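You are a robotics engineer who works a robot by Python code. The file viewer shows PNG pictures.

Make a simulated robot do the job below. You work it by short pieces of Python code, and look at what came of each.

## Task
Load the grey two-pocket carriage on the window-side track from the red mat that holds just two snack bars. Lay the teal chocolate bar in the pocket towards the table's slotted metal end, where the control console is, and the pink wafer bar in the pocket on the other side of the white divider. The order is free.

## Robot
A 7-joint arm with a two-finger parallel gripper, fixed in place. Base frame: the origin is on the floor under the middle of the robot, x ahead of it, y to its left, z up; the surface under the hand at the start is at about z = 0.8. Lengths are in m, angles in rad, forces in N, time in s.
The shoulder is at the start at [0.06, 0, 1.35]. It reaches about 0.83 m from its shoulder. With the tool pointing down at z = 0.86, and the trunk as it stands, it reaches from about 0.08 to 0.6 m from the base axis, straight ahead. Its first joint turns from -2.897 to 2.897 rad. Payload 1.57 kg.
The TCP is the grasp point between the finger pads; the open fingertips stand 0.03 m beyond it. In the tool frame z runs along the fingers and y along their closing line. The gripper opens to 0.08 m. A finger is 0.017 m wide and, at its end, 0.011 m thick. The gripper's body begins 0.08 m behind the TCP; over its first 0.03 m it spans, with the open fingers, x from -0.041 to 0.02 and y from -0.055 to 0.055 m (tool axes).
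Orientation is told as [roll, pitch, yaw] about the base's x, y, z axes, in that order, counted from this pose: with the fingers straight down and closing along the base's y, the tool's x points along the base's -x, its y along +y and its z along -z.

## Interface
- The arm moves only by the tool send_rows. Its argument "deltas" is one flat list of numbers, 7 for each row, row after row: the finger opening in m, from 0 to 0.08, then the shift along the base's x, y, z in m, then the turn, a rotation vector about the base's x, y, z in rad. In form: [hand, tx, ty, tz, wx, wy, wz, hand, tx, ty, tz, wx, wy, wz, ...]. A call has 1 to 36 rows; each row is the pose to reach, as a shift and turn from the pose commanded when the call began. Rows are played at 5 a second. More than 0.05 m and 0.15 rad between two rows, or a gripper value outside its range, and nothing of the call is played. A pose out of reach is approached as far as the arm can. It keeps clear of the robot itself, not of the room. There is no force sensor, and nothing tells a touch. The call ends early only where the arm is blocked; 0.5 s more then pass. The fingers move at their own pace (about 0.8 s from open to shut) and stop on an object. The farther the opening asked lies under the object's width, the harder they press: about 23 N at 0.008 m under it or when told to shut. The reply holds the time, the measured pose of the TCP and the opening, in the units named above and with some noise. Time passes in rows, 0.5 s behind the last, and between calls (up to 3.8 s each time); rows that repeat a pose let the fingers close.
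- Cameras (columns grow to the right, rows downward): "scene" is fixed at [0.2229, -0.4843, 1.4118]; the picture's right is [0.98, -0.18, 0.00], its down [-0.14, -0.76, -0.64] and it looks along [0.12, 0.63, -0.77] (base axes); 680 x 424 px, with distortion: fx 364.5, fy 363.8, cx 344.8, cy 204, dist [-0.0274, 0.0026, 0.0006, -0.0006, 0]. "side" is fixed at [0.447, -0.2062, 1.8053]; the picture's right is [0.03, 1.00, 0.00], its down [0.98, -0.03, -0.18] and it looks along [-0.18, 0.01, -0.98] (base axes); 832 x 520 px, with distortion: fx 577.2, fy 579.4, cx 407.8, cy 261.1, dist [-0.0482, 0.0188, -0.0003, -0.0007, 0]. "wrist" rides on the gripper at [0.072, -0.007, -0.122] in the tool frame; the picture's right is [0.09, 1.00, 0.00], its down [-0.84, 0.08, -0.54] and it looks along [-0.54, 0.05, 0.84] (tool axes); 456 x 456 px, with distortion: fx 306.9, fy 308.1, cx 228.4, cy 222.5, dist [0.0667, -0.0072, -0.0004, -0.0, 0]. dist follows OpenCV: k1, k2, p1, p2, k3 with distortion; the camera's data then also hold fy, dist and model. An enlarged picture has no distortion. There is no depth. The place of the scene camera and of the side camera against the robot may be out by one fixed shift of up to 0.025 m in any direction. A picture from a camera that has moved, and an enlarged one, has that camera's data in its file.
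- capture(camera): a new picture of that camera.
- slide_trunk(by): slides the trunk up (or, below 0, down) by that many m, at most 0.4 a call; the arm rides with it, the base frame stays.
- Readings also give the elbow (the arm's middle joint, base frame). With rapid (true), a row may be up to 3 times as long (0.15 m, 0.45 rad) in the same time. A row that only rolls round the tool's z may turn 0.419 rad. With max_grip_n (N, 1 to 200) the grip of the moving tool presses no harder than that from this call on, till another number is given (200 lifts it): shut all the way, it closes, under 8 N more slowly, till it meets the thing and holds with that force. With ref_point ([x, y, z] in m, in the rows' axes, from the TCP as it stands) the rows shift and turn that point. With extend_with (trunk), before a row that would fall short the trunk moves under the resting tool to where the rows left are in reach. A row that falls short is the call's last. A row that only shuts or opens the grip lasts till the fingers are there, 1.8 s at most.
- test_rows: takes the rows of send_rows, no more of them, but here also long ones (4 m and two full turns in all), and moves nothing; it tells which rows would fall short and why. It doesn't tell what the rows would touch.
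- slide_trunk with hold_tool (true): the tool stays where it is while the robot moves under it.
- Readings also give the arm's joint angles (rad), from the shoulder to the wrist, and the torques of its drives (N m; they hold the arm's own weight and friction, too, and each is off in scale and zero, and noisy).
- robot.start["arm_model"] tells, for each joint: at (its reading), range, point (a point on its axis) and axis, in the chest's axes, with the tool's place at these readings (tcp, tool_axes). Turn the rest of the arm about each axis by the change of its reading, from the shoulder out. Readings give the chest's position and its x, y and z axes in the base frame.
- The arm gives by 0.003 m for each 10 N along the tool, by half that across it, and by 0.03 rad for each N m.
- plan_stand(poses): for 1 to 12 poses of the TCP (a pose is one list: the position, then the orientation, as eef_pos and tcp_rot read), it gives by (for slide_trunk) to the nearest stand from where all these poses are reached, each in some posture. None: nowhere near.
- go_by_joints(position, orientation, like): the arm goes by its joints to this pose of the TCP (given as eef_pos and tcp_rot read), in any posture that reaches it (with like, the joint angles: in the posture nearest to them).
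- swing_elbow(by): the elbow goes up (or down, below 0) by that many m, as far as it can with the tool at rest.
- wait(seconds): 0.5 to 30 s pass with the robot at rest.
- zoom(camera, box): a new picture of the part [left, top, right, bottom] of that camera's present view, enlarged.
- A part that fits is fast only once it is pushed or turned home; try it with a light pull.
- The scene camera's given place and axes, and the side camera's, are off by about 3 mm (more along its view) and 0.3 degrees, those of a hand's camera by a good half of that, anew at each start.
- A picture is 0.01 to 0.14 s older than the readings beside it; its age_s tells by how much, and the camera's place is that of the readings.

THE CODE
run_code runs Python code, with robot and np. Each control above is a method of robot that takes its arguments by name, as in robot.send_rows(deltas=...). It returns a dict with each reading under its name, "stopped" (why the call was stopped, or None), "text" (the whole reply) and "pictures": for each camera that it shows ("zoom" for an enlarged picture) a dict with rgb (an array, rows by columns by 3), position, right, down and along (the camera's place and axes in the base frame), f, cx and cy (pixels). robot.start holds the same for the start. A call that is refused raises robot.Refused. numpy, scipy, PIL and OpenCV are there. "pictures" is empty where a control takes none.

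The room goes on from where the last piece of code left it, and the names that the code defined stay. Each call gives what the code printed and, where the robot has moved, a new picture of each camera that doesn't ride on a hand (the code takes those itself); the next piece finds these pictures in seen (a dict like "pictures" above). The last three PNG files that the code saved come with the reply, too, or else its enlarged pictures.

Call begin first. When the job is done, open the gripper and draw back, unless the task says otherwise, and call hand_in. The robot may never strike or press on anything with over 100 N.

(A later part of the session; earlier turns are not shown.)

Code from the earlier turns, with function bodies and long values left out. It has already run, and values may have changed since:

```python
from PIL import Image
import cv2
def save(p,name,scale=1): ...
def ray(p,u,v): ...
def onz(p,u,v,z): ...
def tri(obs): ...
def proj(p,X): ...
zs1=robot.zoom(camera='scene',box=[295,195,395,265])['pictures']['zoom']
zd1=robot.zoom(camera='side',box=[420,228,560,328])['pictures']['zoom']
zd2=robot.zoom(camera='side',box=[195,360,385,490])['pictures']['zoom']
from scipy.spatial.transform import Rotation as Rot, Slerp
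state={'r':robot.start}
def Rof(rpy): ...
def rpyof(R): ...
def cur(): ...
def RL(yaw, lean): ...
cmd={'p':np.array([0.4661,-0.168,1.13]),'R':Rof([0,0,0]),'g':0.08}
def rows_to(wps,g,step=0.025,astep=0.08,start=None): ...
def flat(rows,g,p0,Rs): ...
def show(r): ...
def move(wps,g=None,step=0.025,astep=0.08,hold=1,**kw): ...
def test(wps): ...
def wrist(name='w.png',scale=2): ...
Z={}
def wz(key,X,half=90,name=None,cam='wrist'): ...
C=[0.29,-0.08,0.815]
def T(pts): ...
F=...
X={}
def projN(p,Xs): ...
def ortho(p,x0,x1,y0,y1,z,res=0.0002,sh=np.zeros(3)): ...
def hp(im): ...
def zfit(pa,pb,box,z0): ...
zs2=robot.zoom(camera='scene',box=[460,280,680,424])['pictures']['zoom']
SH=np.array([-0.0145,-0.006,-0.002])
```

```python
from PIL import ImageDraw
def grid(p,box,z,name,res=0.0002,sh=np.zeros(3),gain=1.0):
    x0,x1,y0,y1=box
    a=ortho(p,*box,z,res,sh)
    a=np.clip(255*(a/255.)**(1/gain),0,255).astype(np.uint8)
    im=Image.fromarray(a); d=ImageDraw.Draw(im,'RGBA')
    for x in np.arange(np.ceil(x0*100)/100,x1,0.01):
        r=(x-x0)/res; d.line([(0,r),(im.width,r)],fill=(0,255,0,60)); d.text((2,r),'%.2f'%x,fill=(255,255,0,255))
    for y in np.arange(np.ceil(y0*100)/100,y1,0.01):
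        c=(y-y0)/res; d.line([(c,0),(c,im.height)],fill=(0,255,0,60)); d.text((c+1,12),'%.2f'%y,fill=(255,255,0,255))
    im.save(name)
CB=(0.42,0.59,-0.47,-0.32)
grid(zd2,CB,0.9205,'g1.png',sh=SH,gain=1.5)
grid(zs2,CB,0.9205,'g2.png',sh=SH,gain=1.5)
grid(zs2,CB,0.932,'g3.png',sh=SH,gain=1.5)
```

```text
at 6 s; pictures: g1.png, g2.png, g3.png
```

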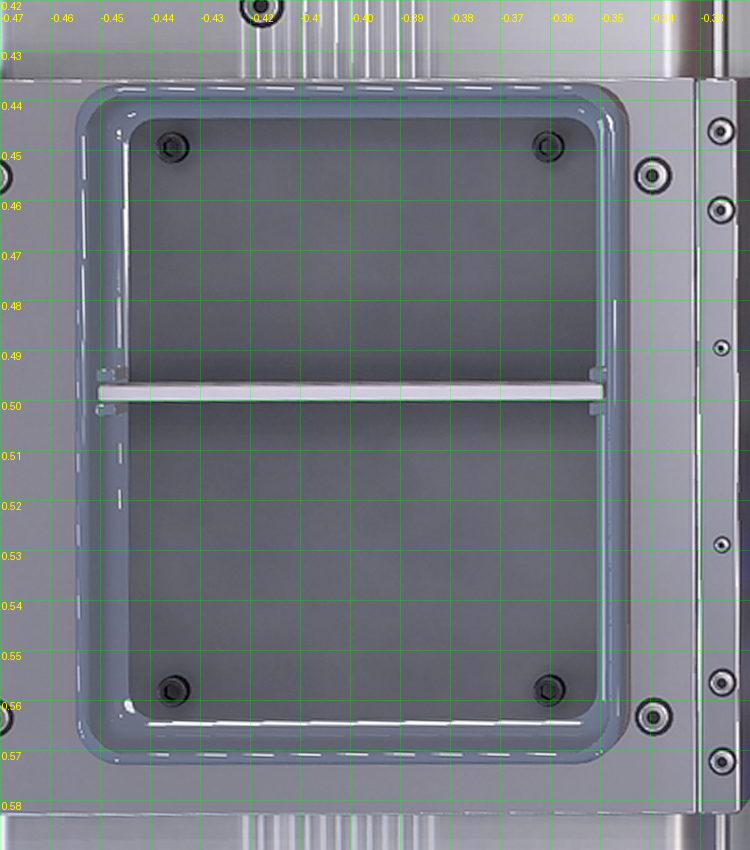

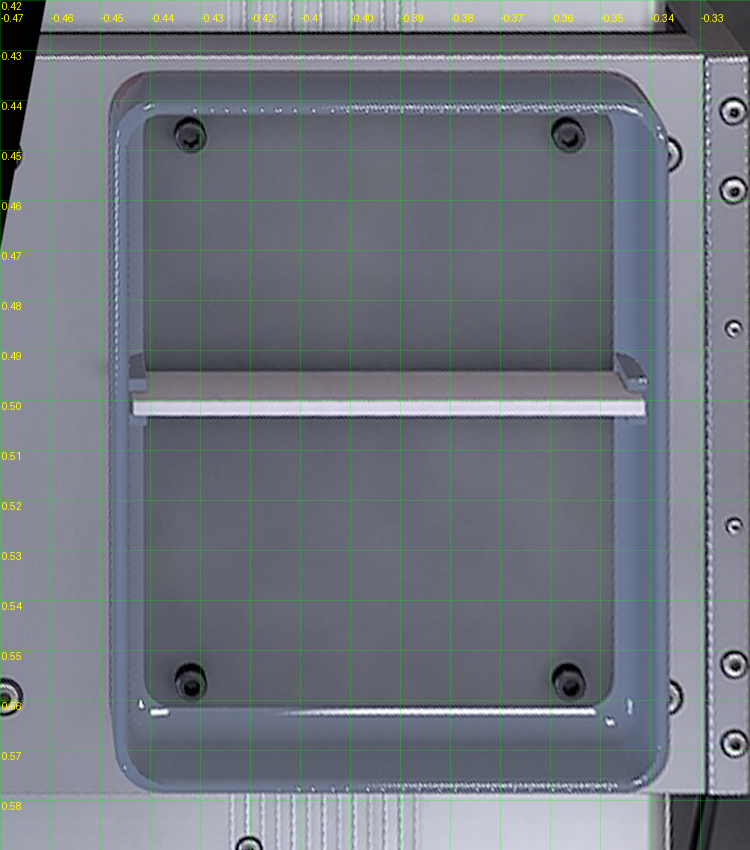

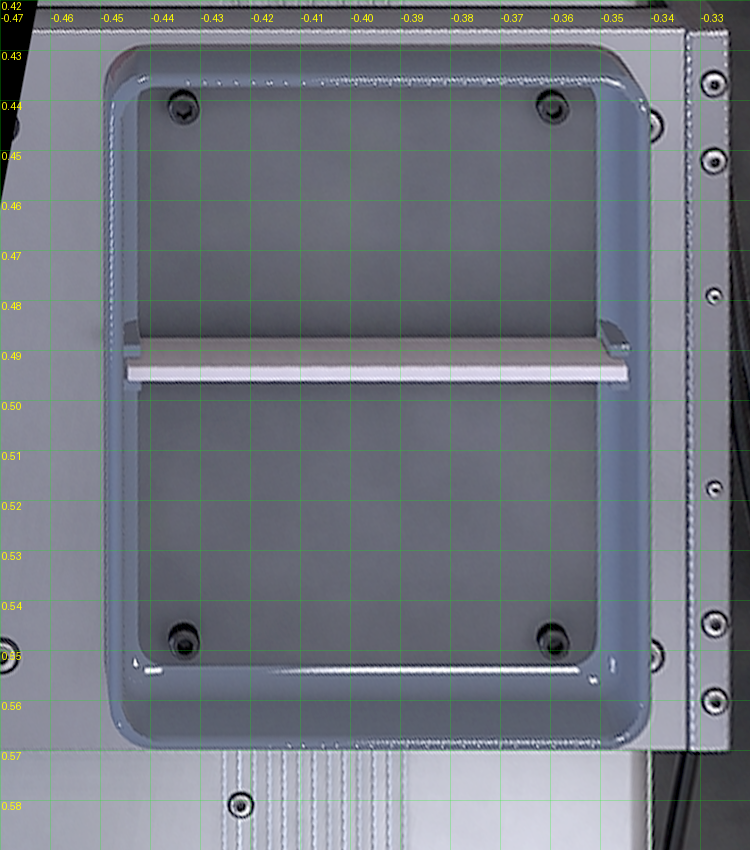

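```python
AM=robot.start['arm_model']
q0=np.array(AM['at']); rng=np.array(AM['range']); PT=np.array(AM['point']); AX=np.array(AM['axis']); AX/=np.linalg.norm(AX,axis=1)[:,None]
def fk(q,h=1.35):
    R=np.eye(3); t=np.zeros(3); pts=[]
    for i in range(7):
        pts.append(R@PT[i]+t)
        Ri=Rot.from_rotvec(AX[i]*(q[i]-q0[i])).as_matrix(); ti=PT[i]-Ri@PT[i]
        t=R@ti+t; R=R@Ri
    o=np.array([0,-0.001,h])
    return R@np.array(AM['tcp'])+t+o, R@np.array(AM['tool_axes']).T, np.array(pts)+o
r=state['r']; print(fk(r['joint angles'])[:2], r['eef_pos'])
from scipy.optimize import least_squares
def ik(p,R,h,qi,w=1e-3):
    def f(q):
        pp,RR,_=fk(q,h); return np.r_[pp-p,0.3*Rot.from_matrix(RR@R.T).as_rotvec(),w*(q-qi)]
    s=least_squares(f,np.clip(qi,rng[:,0]+1e-3,rng[:,1]-1e-3),bounds=(rng[:,0],rng[:,1]))
    return s.x,np.linalg.norm(s.fun[:6])
def tcp_from_tip(tip,R): return np.array(tip)-0.03*R[:,2]
print(RL(90,20))
qi=np.array([0.2,1.0,1.0,1.0,-1.0,-1.7,-1.2])
for yaw,sg in ((90,1),(-90,-1)):
  for lean in (10,15,20,25,30):
    for h in (1.35,1.28,1.22):
        R=RL(yaw,sg*lean); out=[]
        for z in (0.923,0.98):
            q,e=ik(tcp_from_tip([0.53,-0.396,z],R),R,h,np.r_[qi[:6],-2.5 if yaw>0 else 0.4]); out.append((np.round(q,2),round(e,4)))
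        print(yaw,lean,h,out[0][0],out[0][1],out[1][0],out[1][1])
```

```text
(array([ 0.2428, -0.0137,  0.9888]), array([[-1.    ,  0.0011, -0.0069],
       [ 0.0011,  1.    , -0.0033],
       [ 0.0069, -0.0033, -1.    ]])) [0.2428, -0.0116, 0.9885]
[[-0.     -1.     -0.    ]
 [-0.9397  0.     -0.342 ]
 [ 0.342   0.     -0.9397]]
90 10 1.35 [ 0.56  1.22  0.93  0.2  -1.02 -1.21 -2.26] 0.0076 [ 0.45  1.24  0.95  0.45 -1.   -1.39 -2.37] 0.0
90 10 1.28 [ 0.43  1.24  0.95  0.51 -0.99 -1.42 -2.4 ] 0.0 [ 0.38  1.29  0.93  0.64 -1.   -1.56 -2.47] 0.0
90 10 1.22 [ 0.38  1.29  0.93  0.64 -1.   -1.56 -2.47] 0.0 [ 0.38  1.38  0.91  0.67 -1.02 -1.66 -2.49] 0.0
90 15 1.35 [ 0.47  1.16  0.92  0.35 -1.04 -1.21 -2.26] 0.0001 [ 0.34  1.15  0.93  0.66 -0.99 -1.39 -2.41] 0.0
90 15 1.28 [ 0.33  1.16  0.93  0.7  -0.99 -1.42 -2.43] 0.0 [ 0.3   1.22  0.9   0.8  -1.01 -1.54 -2.49] 0.0
90 15 1.22 [ 0.3   1.22  0.9   0.8  -1.01 -1.54 -2.49] 0.0 [ 0.3   1.31  0.87  0.83 -1.04 -1.64 -2.52] 0.0
90 20 1.35 [ 0.34  1.06  0.91  0.58 -1.03 -1.21 -2.3 ] 0.0 [ 0.26  1.08  0.91  0.79 -1.   -1.36 -2.41] 0.0
90 20 1.28 [ 0.25  1.09  0.9   0.82 -1.   -1.39 -2.43] 0.0 [ 0.23  1.15  0.88  0.91 -1.02 -1.51 -2.49] 0.0
90 20 1.22 [ 0.23  1.16  0.88  0.92 -1.02 -1.52 -2.49] 0.0 [ 0.23  1.24  0.84  0.94 -1.05 -1.61 -2.54] 0.0
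90 25 1.35 [ 0.26  0.99  0.89  0.7  -1.04 -1.19 -2.28] 0.0 [ 0.2   1.02  0.88  0.89 -1.01 -1.33 -2.39] 0.0
90 25 1.28 [ 0.19  1.03  0.88  0.91 -1.01 -1.36 -2.41] 0.0 [ 0.18  1.09  0.85  1.   -1.03 -1.47 -2.48] 0.0
90 25 1.22 [ 0.18  1.09  0.85  1.01 -1.03 -1.48 -2.48] 0.0 [ 0.18  1.18  0.81  1.04 -1.06 -1.58 -2.53] 0.0
90 30 1.35 [ 0.21  0.93  0.86  0.77 -1.06 -1.16 -2.24] 0.0 [ 0.15  0.96  0.86  0.95 -1.03 -1.29 -2.36] 0.0
90 30 1.28 [ 0.14  0.97  0.85  0.98 -1.03 -1.32 -2.38] 0.0 [ 0.13  1.03  0.83  1.07 -1.05 -1.43 -2.46] 0.0
90 30 1.22 [ 0.13  1.03  0.82  1.08 -1.05 -1.44 -2.46] 0.0 [ 0.13  1.12  0.79  1.11 -1.08 -1.54 -2.52] 0.0
-90 10 1.35 [ 0.56  1.22  0.94  0.2  -1.03 -1.21  0.89] 0.0075 [ 0.45  1.24  0.96  0.45 -1.01 -1.38  0.77] 0.0
-90 10 1.28 [ 0.43  1.24  0.96  0.51 -1.01 -1.42  0.74] 0.0 [ 0.38  1.29  0.95  0.64 -1.02 -1.55  0.67] 0.0
-90 10 1.22 [ 0.38  1.3   0.95  0.65 -1.02 -1.56  0.67] 0.0 [ 0.38  1.38  0.92  0.67 -1.04 -1.66  0.65] 0.0
-90 15 1.35 [ 0.46  1.16  0.93  0.35 -1.05 -1.21  0.88] 0.0001 [ 0.34  1.15  0.95  0.67 -1.01 -1.38  0.72] 0.0
-90 15 1.28 [ 0.32  1.16  0.95  0.7  -1.01 -1.41  0.71] 0.0 [ 0.29  1.22  0.93  0.8  -1.03 -1.53  0.65] 0.0
-90 15 1.22 [ 0.29  1.23  0.92  0.8  -1.03 -1.54  0.64] 0.0 [ 0.29  1.31  0.89  0.83 -1.06 -1.64  0.61] 0.0
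-90 20 1.35 [ 0.34  1.06  0.93  0.58 -1.04 -1.21  0.84] 0.0 [ 0.26  1.08  0.93  0.79 -1.02 -1.36  0.72] 0.0
-90 20 1.28 [ 0.25  1.1   0.93  0.83 -1.02 -1.39  0.71] 0.0 [ 0.22  1.16  0.9   0.92 -1.04 -1.5   0.64] 0.0
-90 20 1.22 [ 0.22  1.16  0.9   0.92 -1.04 -1.51  0.64] 0.0 [ 0.23  1.25  0.86  0.95 -1.07 -1.61  0.6 ] 0.0
-90 25 1.35 [ 0.26  1.    0.91  0.7  -1.05 -1.18  0.86] 0.0 [ 0.19  1.02  0.91  0.89 -1.03 -1.32  0.74] 0.0
-90 25 1.28 [ 0.18  1.04  0.9   0.92 -1.03 -1.35  0.72] 0.0 [ 0.17  1.1   0.88  1.   -1.05 -1.46  0.66] 0.0
-90 25 1.22 [ 0.17  1.1   0.87  1.01 -1.05 -1.47  0.65] 0.0 [ 0.17  1.19  0.84  1.04 -1.08 -1.57  0.6 ] 0.0
-90 30 1.35 [ 0.2   0.94  0.88  0.77 -1.08 -1.15  0.9 ] 0.0 [ 0.14  0.97  0.88  0.95 -1.05 -1.28  0.78] 0.0
-90 30 1.28 [ 0.13  0.98  0.88  0.98 -1.05 -1.31  0.76] 0.0 [ 0.12  1.04  0.85  1.07 -1.07 -1.42  0.68] 0.0
-90 30 1.22 [ 0.12  1.04  0.85  1.08 -1.07 -1.43  0.68] 0.0 [ 0.12  1.13  0.81  1.12 -1.1  -1.53  0.62] 0.0
at 6 s; pictures: none, as the robot has not moved
```

```python
move([([0.33,-0.15,1.0],RL(0,0)),([0.33,-0.2,1.0],RL(-90,0))],g=0.08)
move([([0.33,-0.2,1.0],RL(-90,0))],g=0.03,hold=3)
p,R=cur()
z=wz('fs',p+np.array([0,0,-0.0]),45,cam='scene')
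wz('fw',p+0.02*R[:,2],70)
```

```text
t 12.4 pos [0.3302, -0.1992, 0.9995] rot [-0.002, -0.006, -1.574] open 0.08 stopped None
  q [-0.426, 1.407, 1.888, 2.068, -1.272, -1.372, -0.122] elbow [0.3391, 0.0972, 1.2884] chest [0.0004, -0.0007, 1.3494] tq [-0.51, 7.81, -5.6, 1.51, 0.0, 0.04, 0.01]
t 13.8 pos [0.3302, -0.1991, 0.9995] rot [-0.002, -0.006, -1.574] open 0.0299 stopped None
  q [-0.428, 1.407, 1.888, 2.068, -1.272, -1.372, -0.122] elbow [0.3391, 0.0972, 1.2884] chest [0.0004, -0.0007, 1.3494] tq [-0.02, 7.7, -6.02, 0.9, -0.03, -0.01, 0.03]
fs (423, 680, 3) [ 0.2229 -0.4843  1.4118] 2742.8
fw (456, 456, 3) [ 0.3255 -0.1281  1.1207] 1004.0
at 14 s; pictures: scene, side, fs.png, fw.png
```

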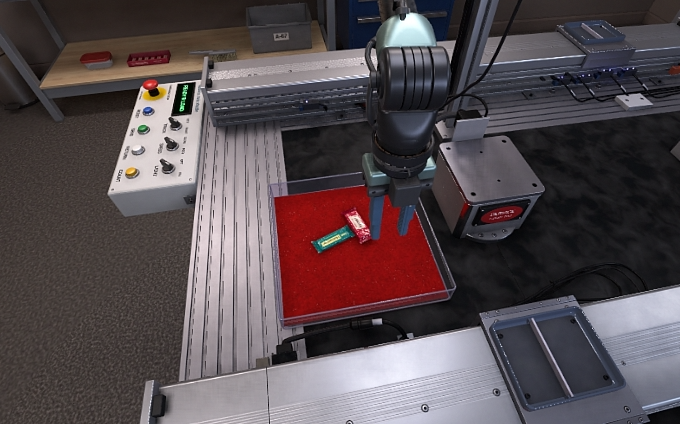

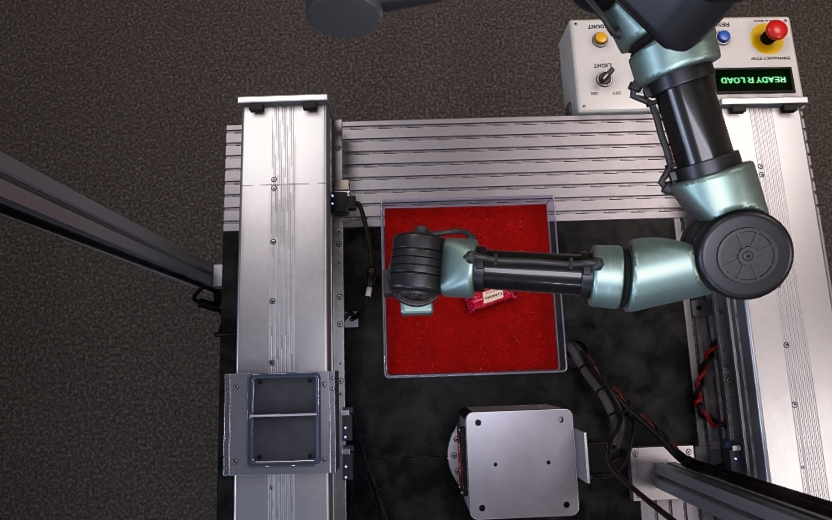

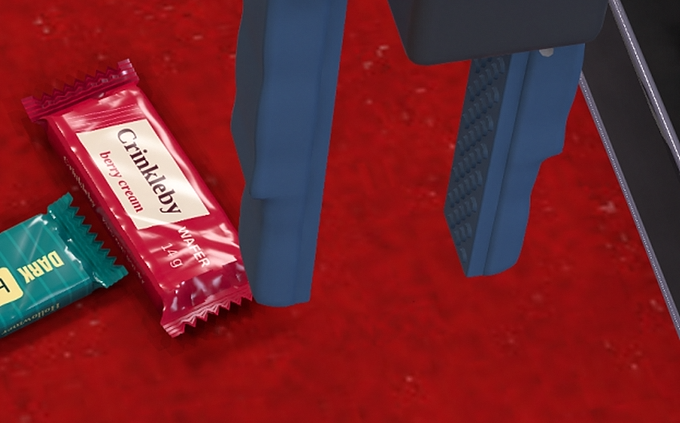

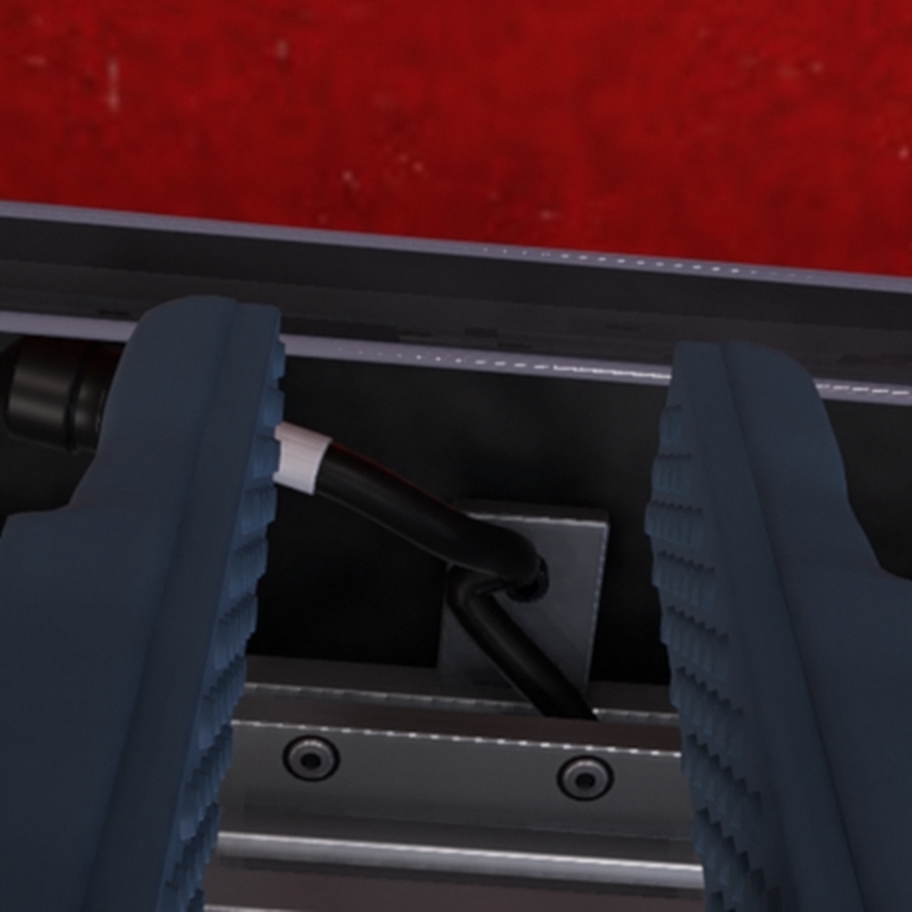

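```python
p,R=cur()
def intool(z,u,v,xt,p=None,R=None):
    o,d=ray(z,u,v); o=R.T@(o-p); d=R.T@d
    return o+d*(xt-o[0])/d[0]
for nm,(u,v) in dict(Lin=(279,307),Lmid=(200,296),Lr=(150,312),Lo=(120,355),Lo2=(100,445),Lstep=(72,505),Lstep2=(8,515),Rin=(678,343),Rmid=(760,345),Rr=(805,368),Ro=(830,420),Ro2=(850,510),Rstep=(882,570)).items():
    print(nm,intool(Z['fw'],(u-.5)/2,(v-.5)/2,0.0085,p,R))
for nm,(u,v) in dict(Lin=(310,301),Lo=(252,295),Rin=(468,276),Ro=(518,260),Rstep=(563,152)).items():
    print(nm,intool(Z['fs'],u,v,-0.0085,p-SH,R))
print(tri([(Z['fw'],279/2,307/2),(Z['fw'],279/2,307/2+1)]) if 0 else '')
```

```text
Lin [ 0.0085 -0.0151  0.0266]
Lmid [ 0.0085 -0.0214  0.0274]
Lr [ 0.0085 -0.0247  0.0234]
Lo [ 0.0085 -0.0258  0.015 ]
Lo2 [ 0.0085 -0.0249  0.0003]
Lstep [ 0.0085 -0.0253 -0.0084]
Lstep2 [ 0.0085 -0.029  -0.0104]
Rin [0.0085 0.0165 0.0264]
Rmid [0.0085 0.0232 0.0274]
Rr [0.0085 0.0263 0.0236]
Ro [0.0085 0.0268 0.0143]
Ro2 [ 0.0085  0.0261 -0.0001]
Rstep [ 0.0085  0.0269 -0.0082]
Lin [-0.0085 -0.0195  0.0251]
Lo [-0.0085 -0.0312  0.0201]
Rin [-0.0085  0.0116  0.0247]
Ro [-0.0085  0.0212  0.0218]
Rstep [-0.0085  0.0253 -0.0112]
at 14 s; pictures: none, as the robot has not moved
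```

```python
wp=[([0.38,-0.25,1.1],RL(-90,-25)),([0.38,-0.28,1.17],RL(-90,-65))]
test(wp)
move(wp,g=0.08)
wrist()
```

```text
every row is in reach
t 17.3 pos [0.3823, -0.2792, 1.1686] rot [-0.007, -1.141, -1.564] open 0.0797 stopped None
  q [-0.908, 1.005, 1.569, 2.136, -1.606, -0.829, 0.552] elbow [0.239, 0.18, 1.1877] chest [-0.0002, 0.0002, 1.3501] tq [-0.28, 5.78, -5.8, 2.66, -0.39, 0.82, 0.05]
W 1 [ 0.3755 -0.1379  1.1547]
at 17 s; pictures: scene, side, w.png
```

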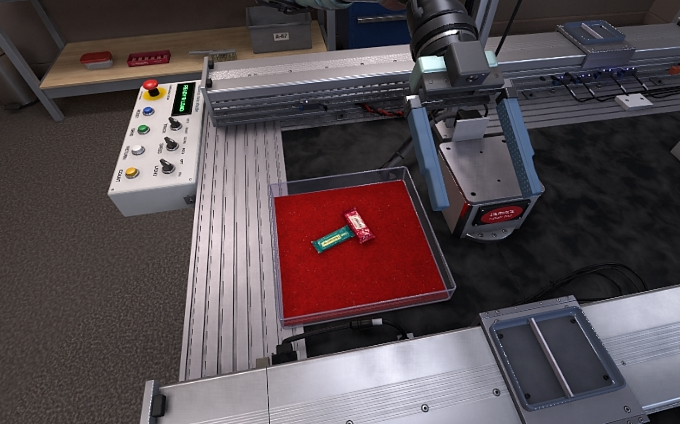

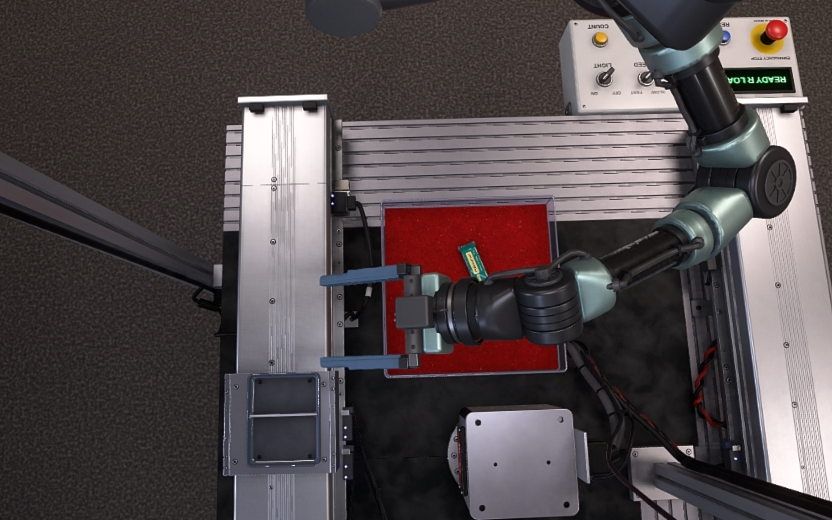

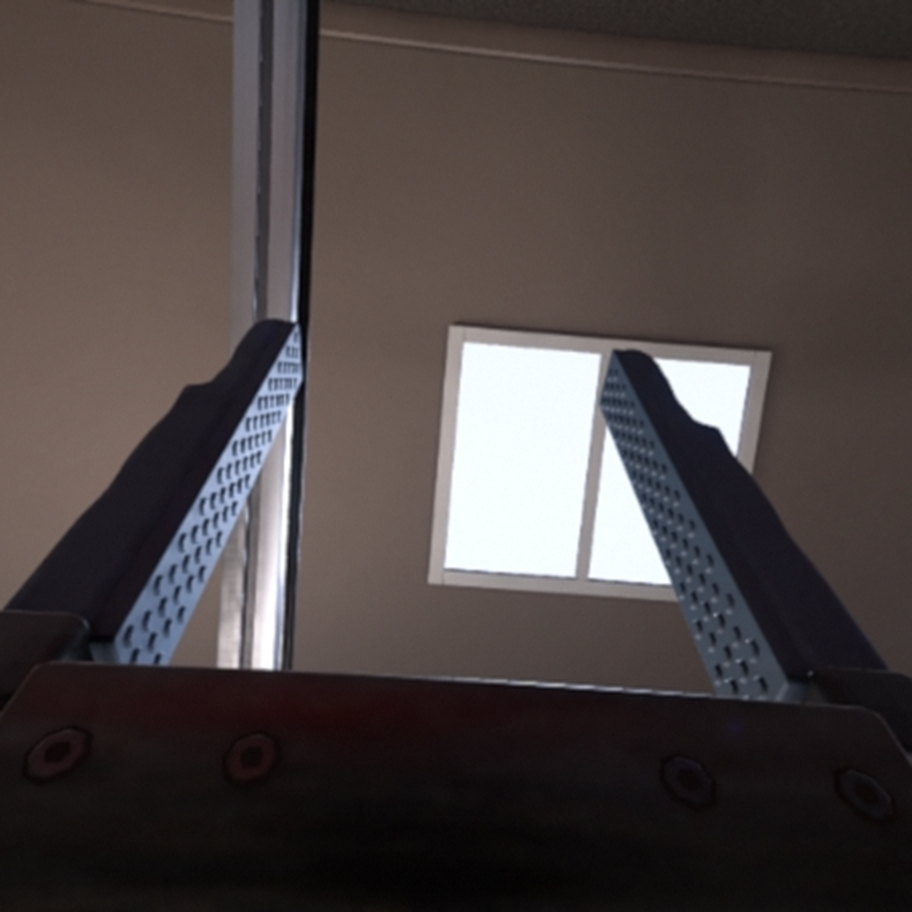

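```python
move([([0.40,-0.28,1.12],RL(-90,-15))])
r=robot.slide_trunk(by=-0.07); state['r']=r; show(r)
cmd['p'],cmd['R']=cur()
RP=RL(-90,-15)
wp=[([0.46,-0.40,1.04],RP)]
test(wp+[([0.53,-0.39,1.04],RP),([0.53,-0.388,0.95],RP)])
move(wp,hold=2)
CC=[0.5,-0.396,0.92]
wz('k1',CC,140)
```

```text
t 20.0 pos [0.4002, -0.2787, 1.12] rot [0.003, -0.262, -1.572] open 0.0797 stopped None
  q [-0.36, 1.511, 1.576, 1.868, -1.525, -1.321, 0.065] elbow [0.3513, 0.077, 1.3368] chest [-0.0003, 0.001, 1.3532] tq [-0.17, 9.11, -6.23, 0.22, -0.06, 0.14, -0.1]
t 21.3 pos [0.4005, -0.2804, 1.0507] rot [0.003, -0.263, -1.572] open 0.0797 stopped None
  q [-0.358, 1.517, 1.573, 1.866, -1.532, -1.323, 0.065] elbow [0.3523, 0.0768, 1.2653] chest [0.0013, 0.0003, 1.2813] tq [-0.12, 8.77, -6.07, 0.16, 0.09, 0.36, -0.05]
every row is in reach
t 23.1 pos [0.457, -0.3986, 1.0387] rot [0.002, -0.263, -1.572] open 0.0797 stopped None
  q [0.087, 1.497, 1.541, 1.236, -1.557, -1.319, 0.258] elbow [0.3565, -0.0582, 1.2576] chest [0.0, -0.0004, 1.2785] tq [-0.57, 12.37, -6.51, 0.88, 0.01, 0.36, -0.12]
k1 (456, 456, 3) [ 0.4539 -0.2966  1.1383] 510.4
at 23 s; pictures: scene, side, k1.png
```

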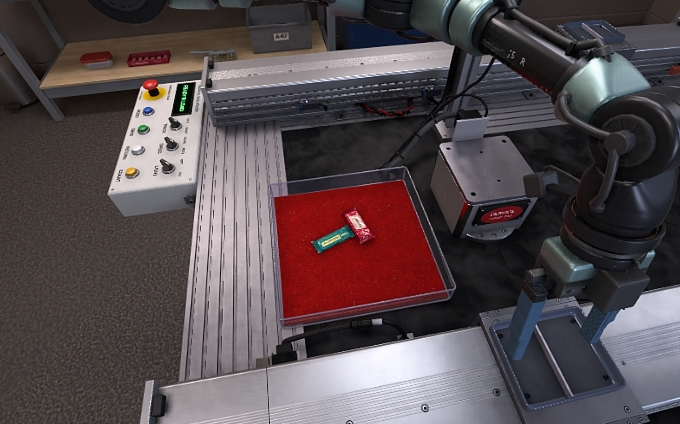

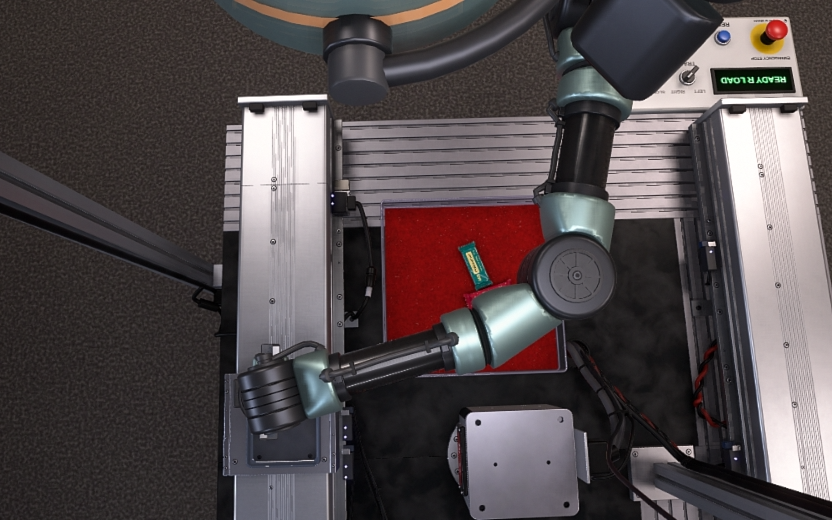

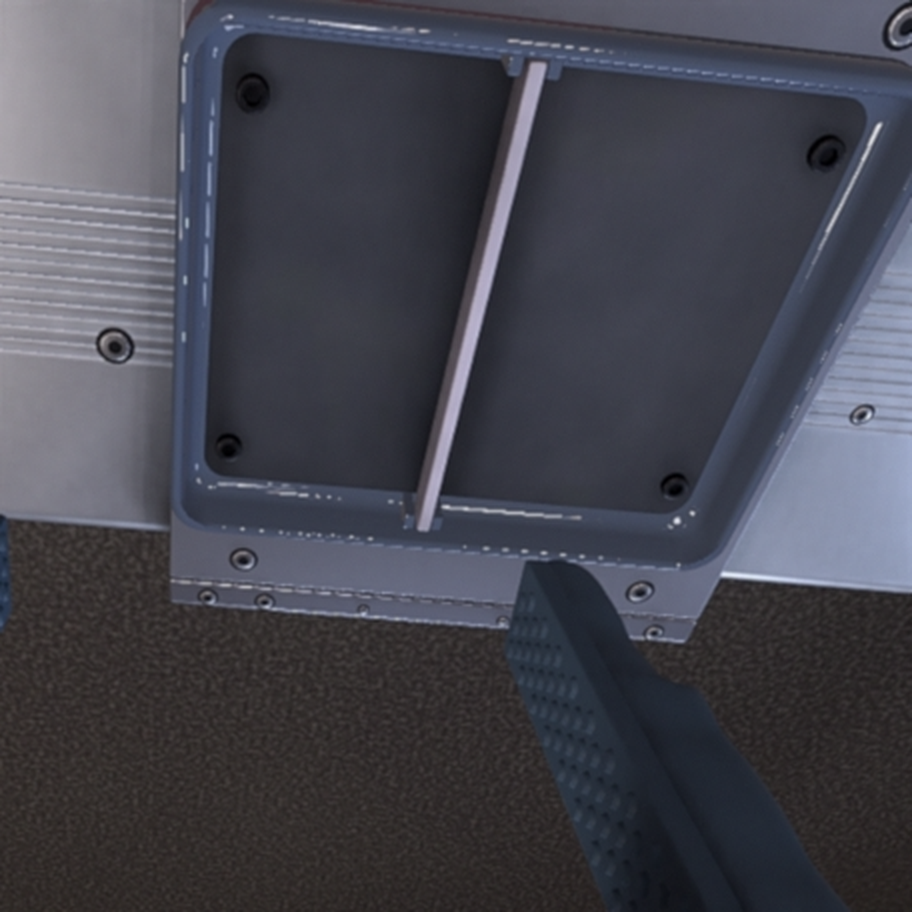

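```python
move([([0.53,-0.39,1.04],RP)],hold=3); wz('k2',CC,140)
move([([0.50,-0.36,0.99],RL(-90,-8))],hold=3); wz('k3',CC,150)
```

```text
t 24.4 pos [0.5294, -0.3881, 1.0399] rot [-0.002, -0.264, -1.572] open 0.0797 stopped None
  q [0.208, 1.485, 1.485, 0.813, -1.592, -1.351, 0.571] elbow [0.3448, -0.0917, 1.2585] chest [-0.001, -0.0011, 1.2838] tq [-0.49, 13.91, -4.81, 0.86, -0.06, 0.27, -0.09]
k2 (456, 456, 3) [ 0.5236 -0.2869  1.1386] 508.7
t 25.7 pos [0.4986, -0.3592, 0.9887] rot [-0.005, -0.145, -1.571] open 0.0797 stopped None
  q [0.119, 1.459, 1.62, 1.031, -1.562, -1.34, 0.424] elbow [0.3533, -0.0658, 1.242] chest [0.0002, 0.0002, 1.2782] tq [0.1, 13.06, -5.85, -0.24, -0.14, 0.03, -0.02]
k3 (456, 456, 3) [ 0.4931 -0.27    1.0995] 473.9
at 26 s; pictures: scene, side, k2.png, k3.png
```

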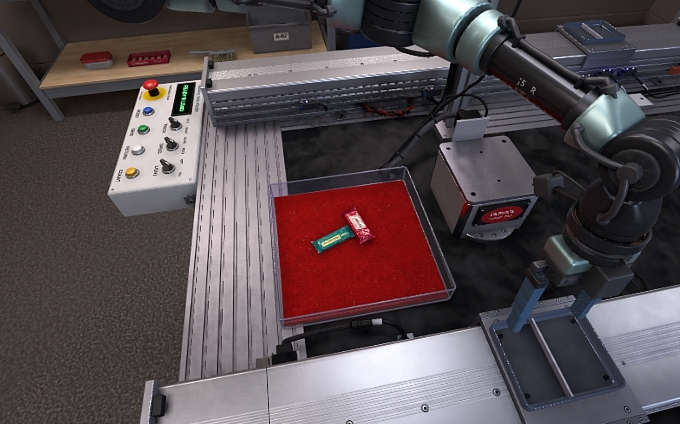

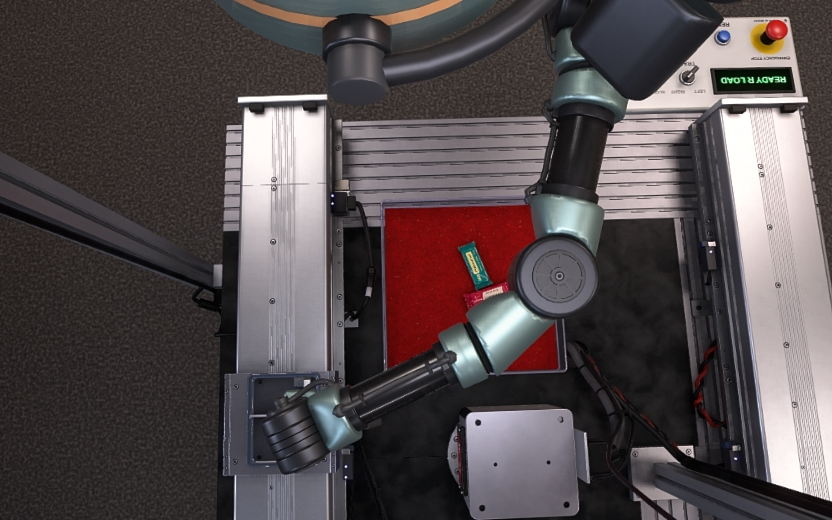

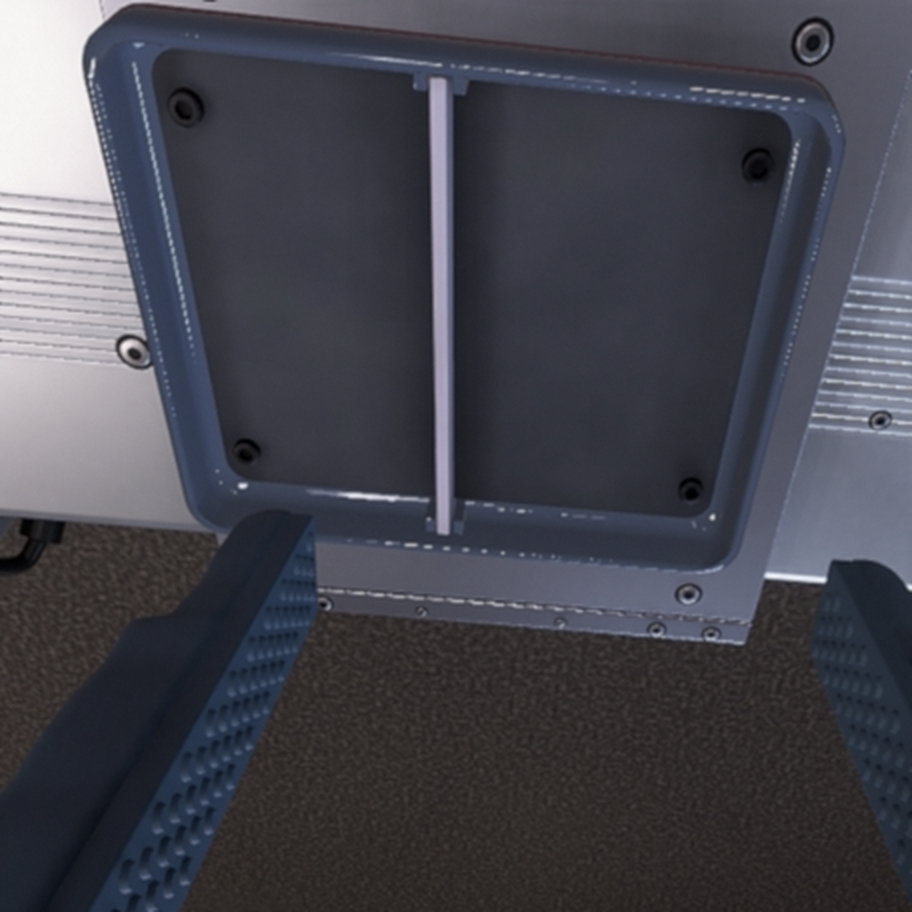

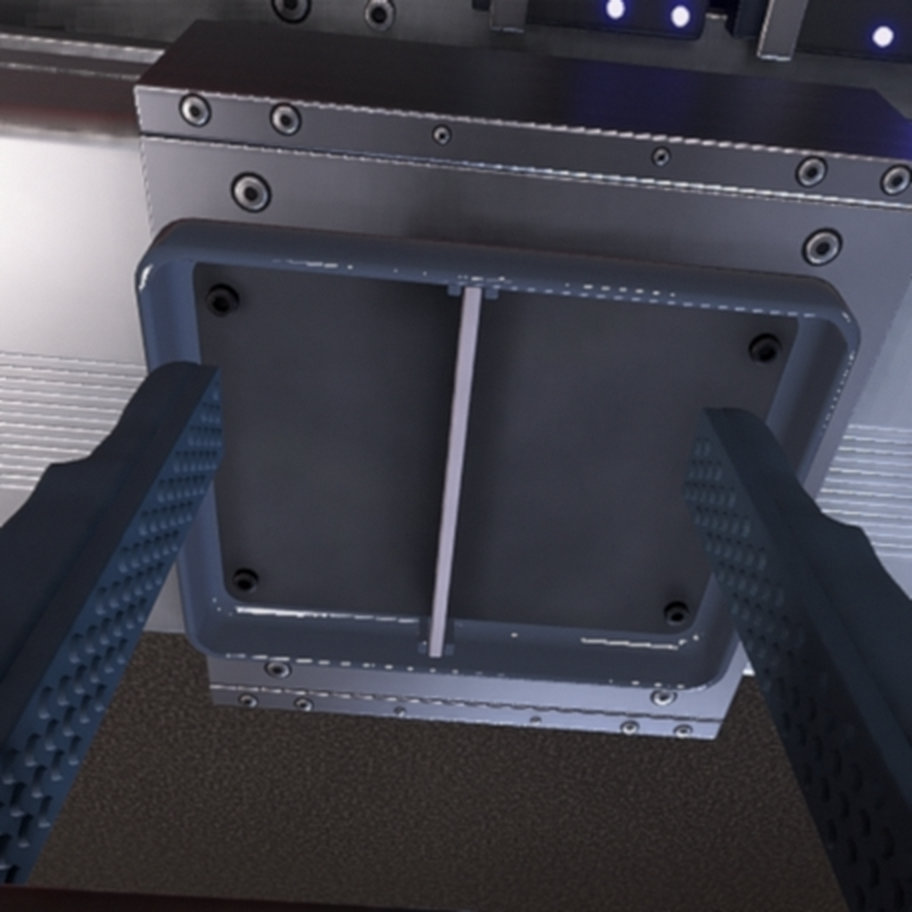

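```python
F2={'b1':dict(k1=(252,93),k2=(184,108),k3=(221,301)),
'b2':dict(k1=(827,154),k2=(758,166),k3=(766,350)),
'b3':dict(k1=(228,448),k2=(245,454),k3=(244,582)),
'b4':dict(k1=(675,488),k2=(691,491),k3=(677,614)),
'd1':dict(k1=(538,63),k2=(438,78),k3=(472,288)),
'd2':dict(k1=(423,530),k2=(443,534),k3=(435,656)),
'p1':dict(k1=(640,592),k2=(688,594),k3=(663,697)),
'p2':dict(k2=(812,41),k3=(822,246)),
}
for k,v in F2.items():
    X[k],e=T(v); print(k,X[k],np.round(e,4))
grid(Z['k1'],CB,0.9205,'g1.png',gain=1.5)
grid(Z['k2'],CB,0.9205,'g2.png',gain=1.5)
grid(Z['k1'],CB,0.932,'g3.png',gain=1.5)
```

```text
b1 [ 0.4514 -0.3576  0.9306] [0.0006 0.0004 0.0003]
b2 [ 0.559  -0.3578  0.9297] [0.0006 0.0005 0.0005]
b3 [ 0.4512 -0.432   0.9306] [0.0006 0.0002 0.0004]
b4 [ 0.5591 -0.4325  0.9295] [0.0009 0.0005 0.0005]
d1 [ 0.4993 -0.346   0.9391] [0.0006 0.0006 0.0005]
d2 [ 0.4993 -0.4445  0.9388] [0.0007 0.0002 0.0005]
p1 [ 0.5646 -0.4688  0.9253] [0.0007 0.0004 0.0006]
p2 [ 0.5651 -0.338   0.9235] [0.0004 0.0004]
at 26 s; pictures: g1.png, g2.png, g3.png
```

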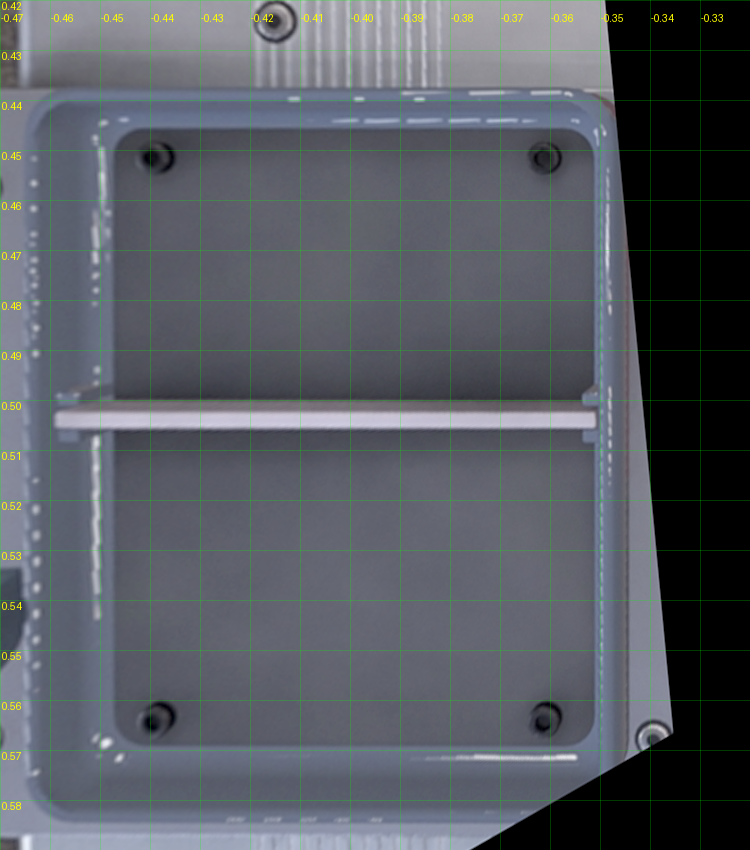

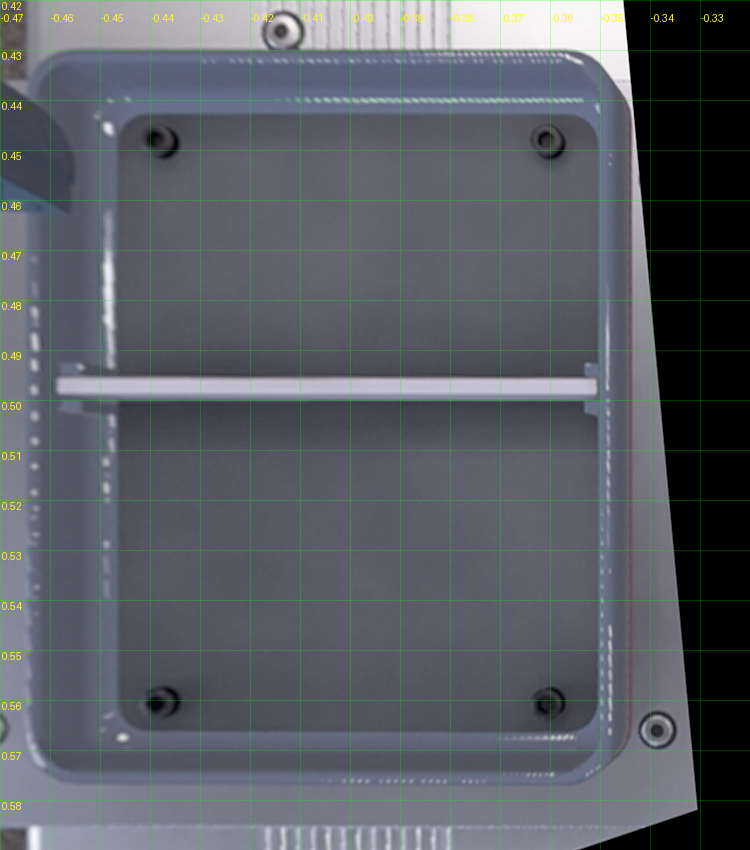

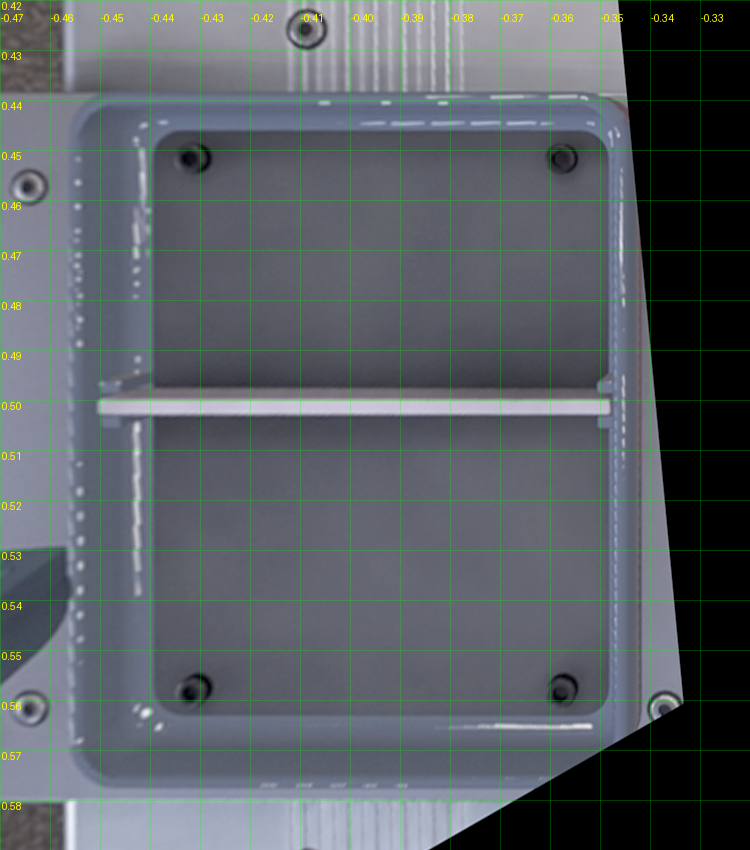

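```python
wp=[([0.45,-0.36,1.02],RL(-45,0)),([0.43,-0.39,0.99],RL(0,0))]
test(wp); move(wp,hold=3); wz('k4',CC,160)
wp=[([0.46,-0.39,1.02],RL(0,5)),([0.49,-0.39,1.02],RL(45,5)),([0.5,-0.39,1.0],RL(80,12))]
test(wp)
```

```text
every row is in reach
t 30.4 pos [0.431, -0.3884, 0.9885] rot [-0.002, -0.002, 0.003] open 0.0797 stopped None
  q [0.248, 1.471, 1.646, 1.117, -1.513, -1.457, -1.377] elbow [0.3435, -0.0996, 1.2513] chest [-0.0001, 0.0013, 1.2816] tq [-0.37, 12.43, -5.63, 0.36, -0.04, 0.0, -0.02]
k4 (456, 456, 3) [ 0.3596 -0.3966  1.1107] 445.1
every row is in reach
at 30 s; pictures: scene, side, k4.png
```

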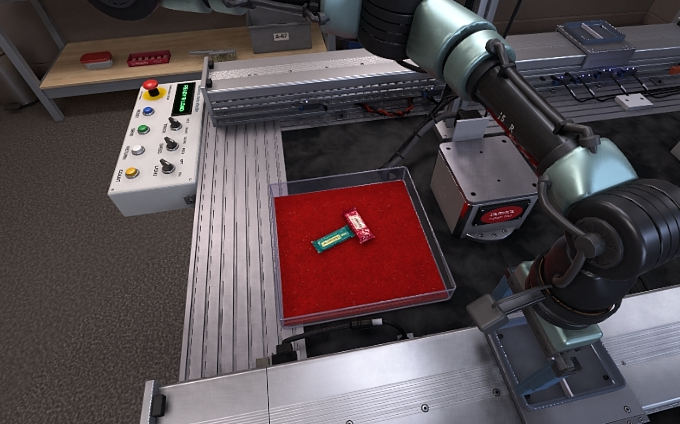

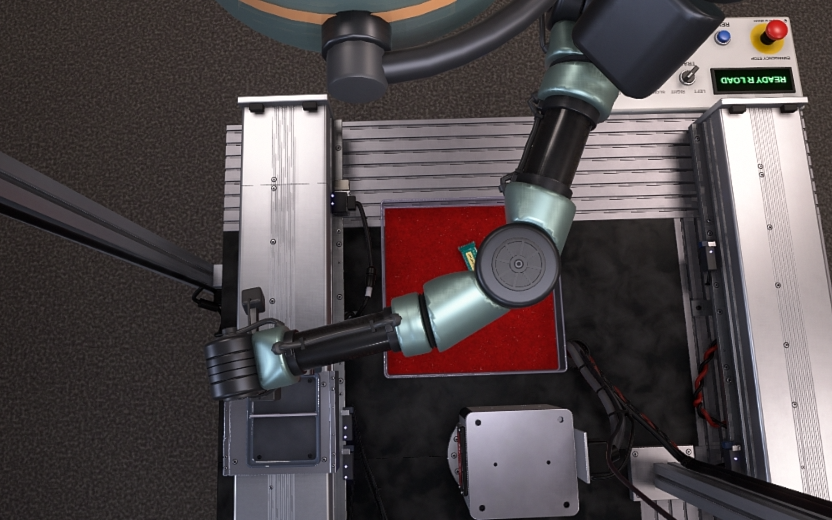

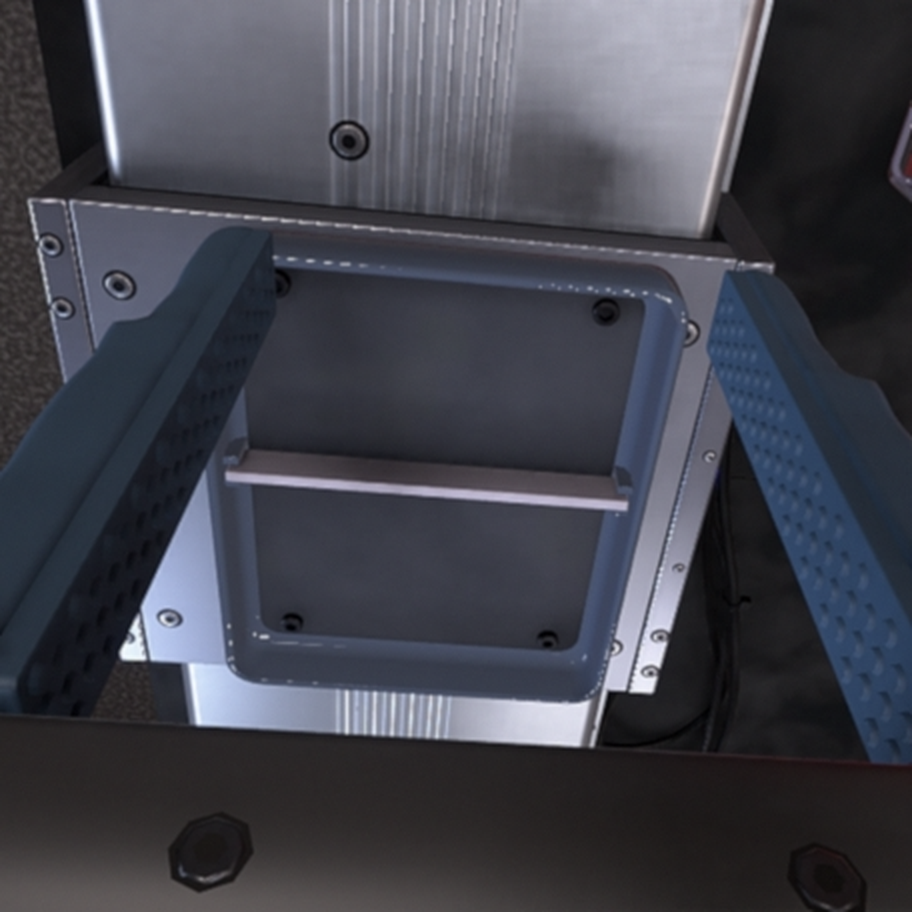

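```python
wp=[([0.46,-0.39,1.02],RL(0,5)),([0.49,-0.39,1.02],RL(45,5)),([0.5,-0.40,1.0],RL(80,10))]
move(wp,hold=3); wz('k5',CC,160)
```

```text
t 35.1 pos [0.4984, -0.3985, 0.9992] rot [-0.005, 0.174, 1.399] open 0.0797 stopped None
  q [0.281, 1.447, 1.557, 0.792, -1.58, -1.356, -2.459] elbow [0.3392, -0.1102, 1.2467] chest [0.0003, -0.0, 1.2822] tq [-0.32, 13.52, -4.83, 0.31, -0.06, 0.14, 0.06]
k5 (456, 456, 3) [ 0.4981 -0.4491  1.1305] 445.6
at 35 s; pictures: scene, side, k5.png
```

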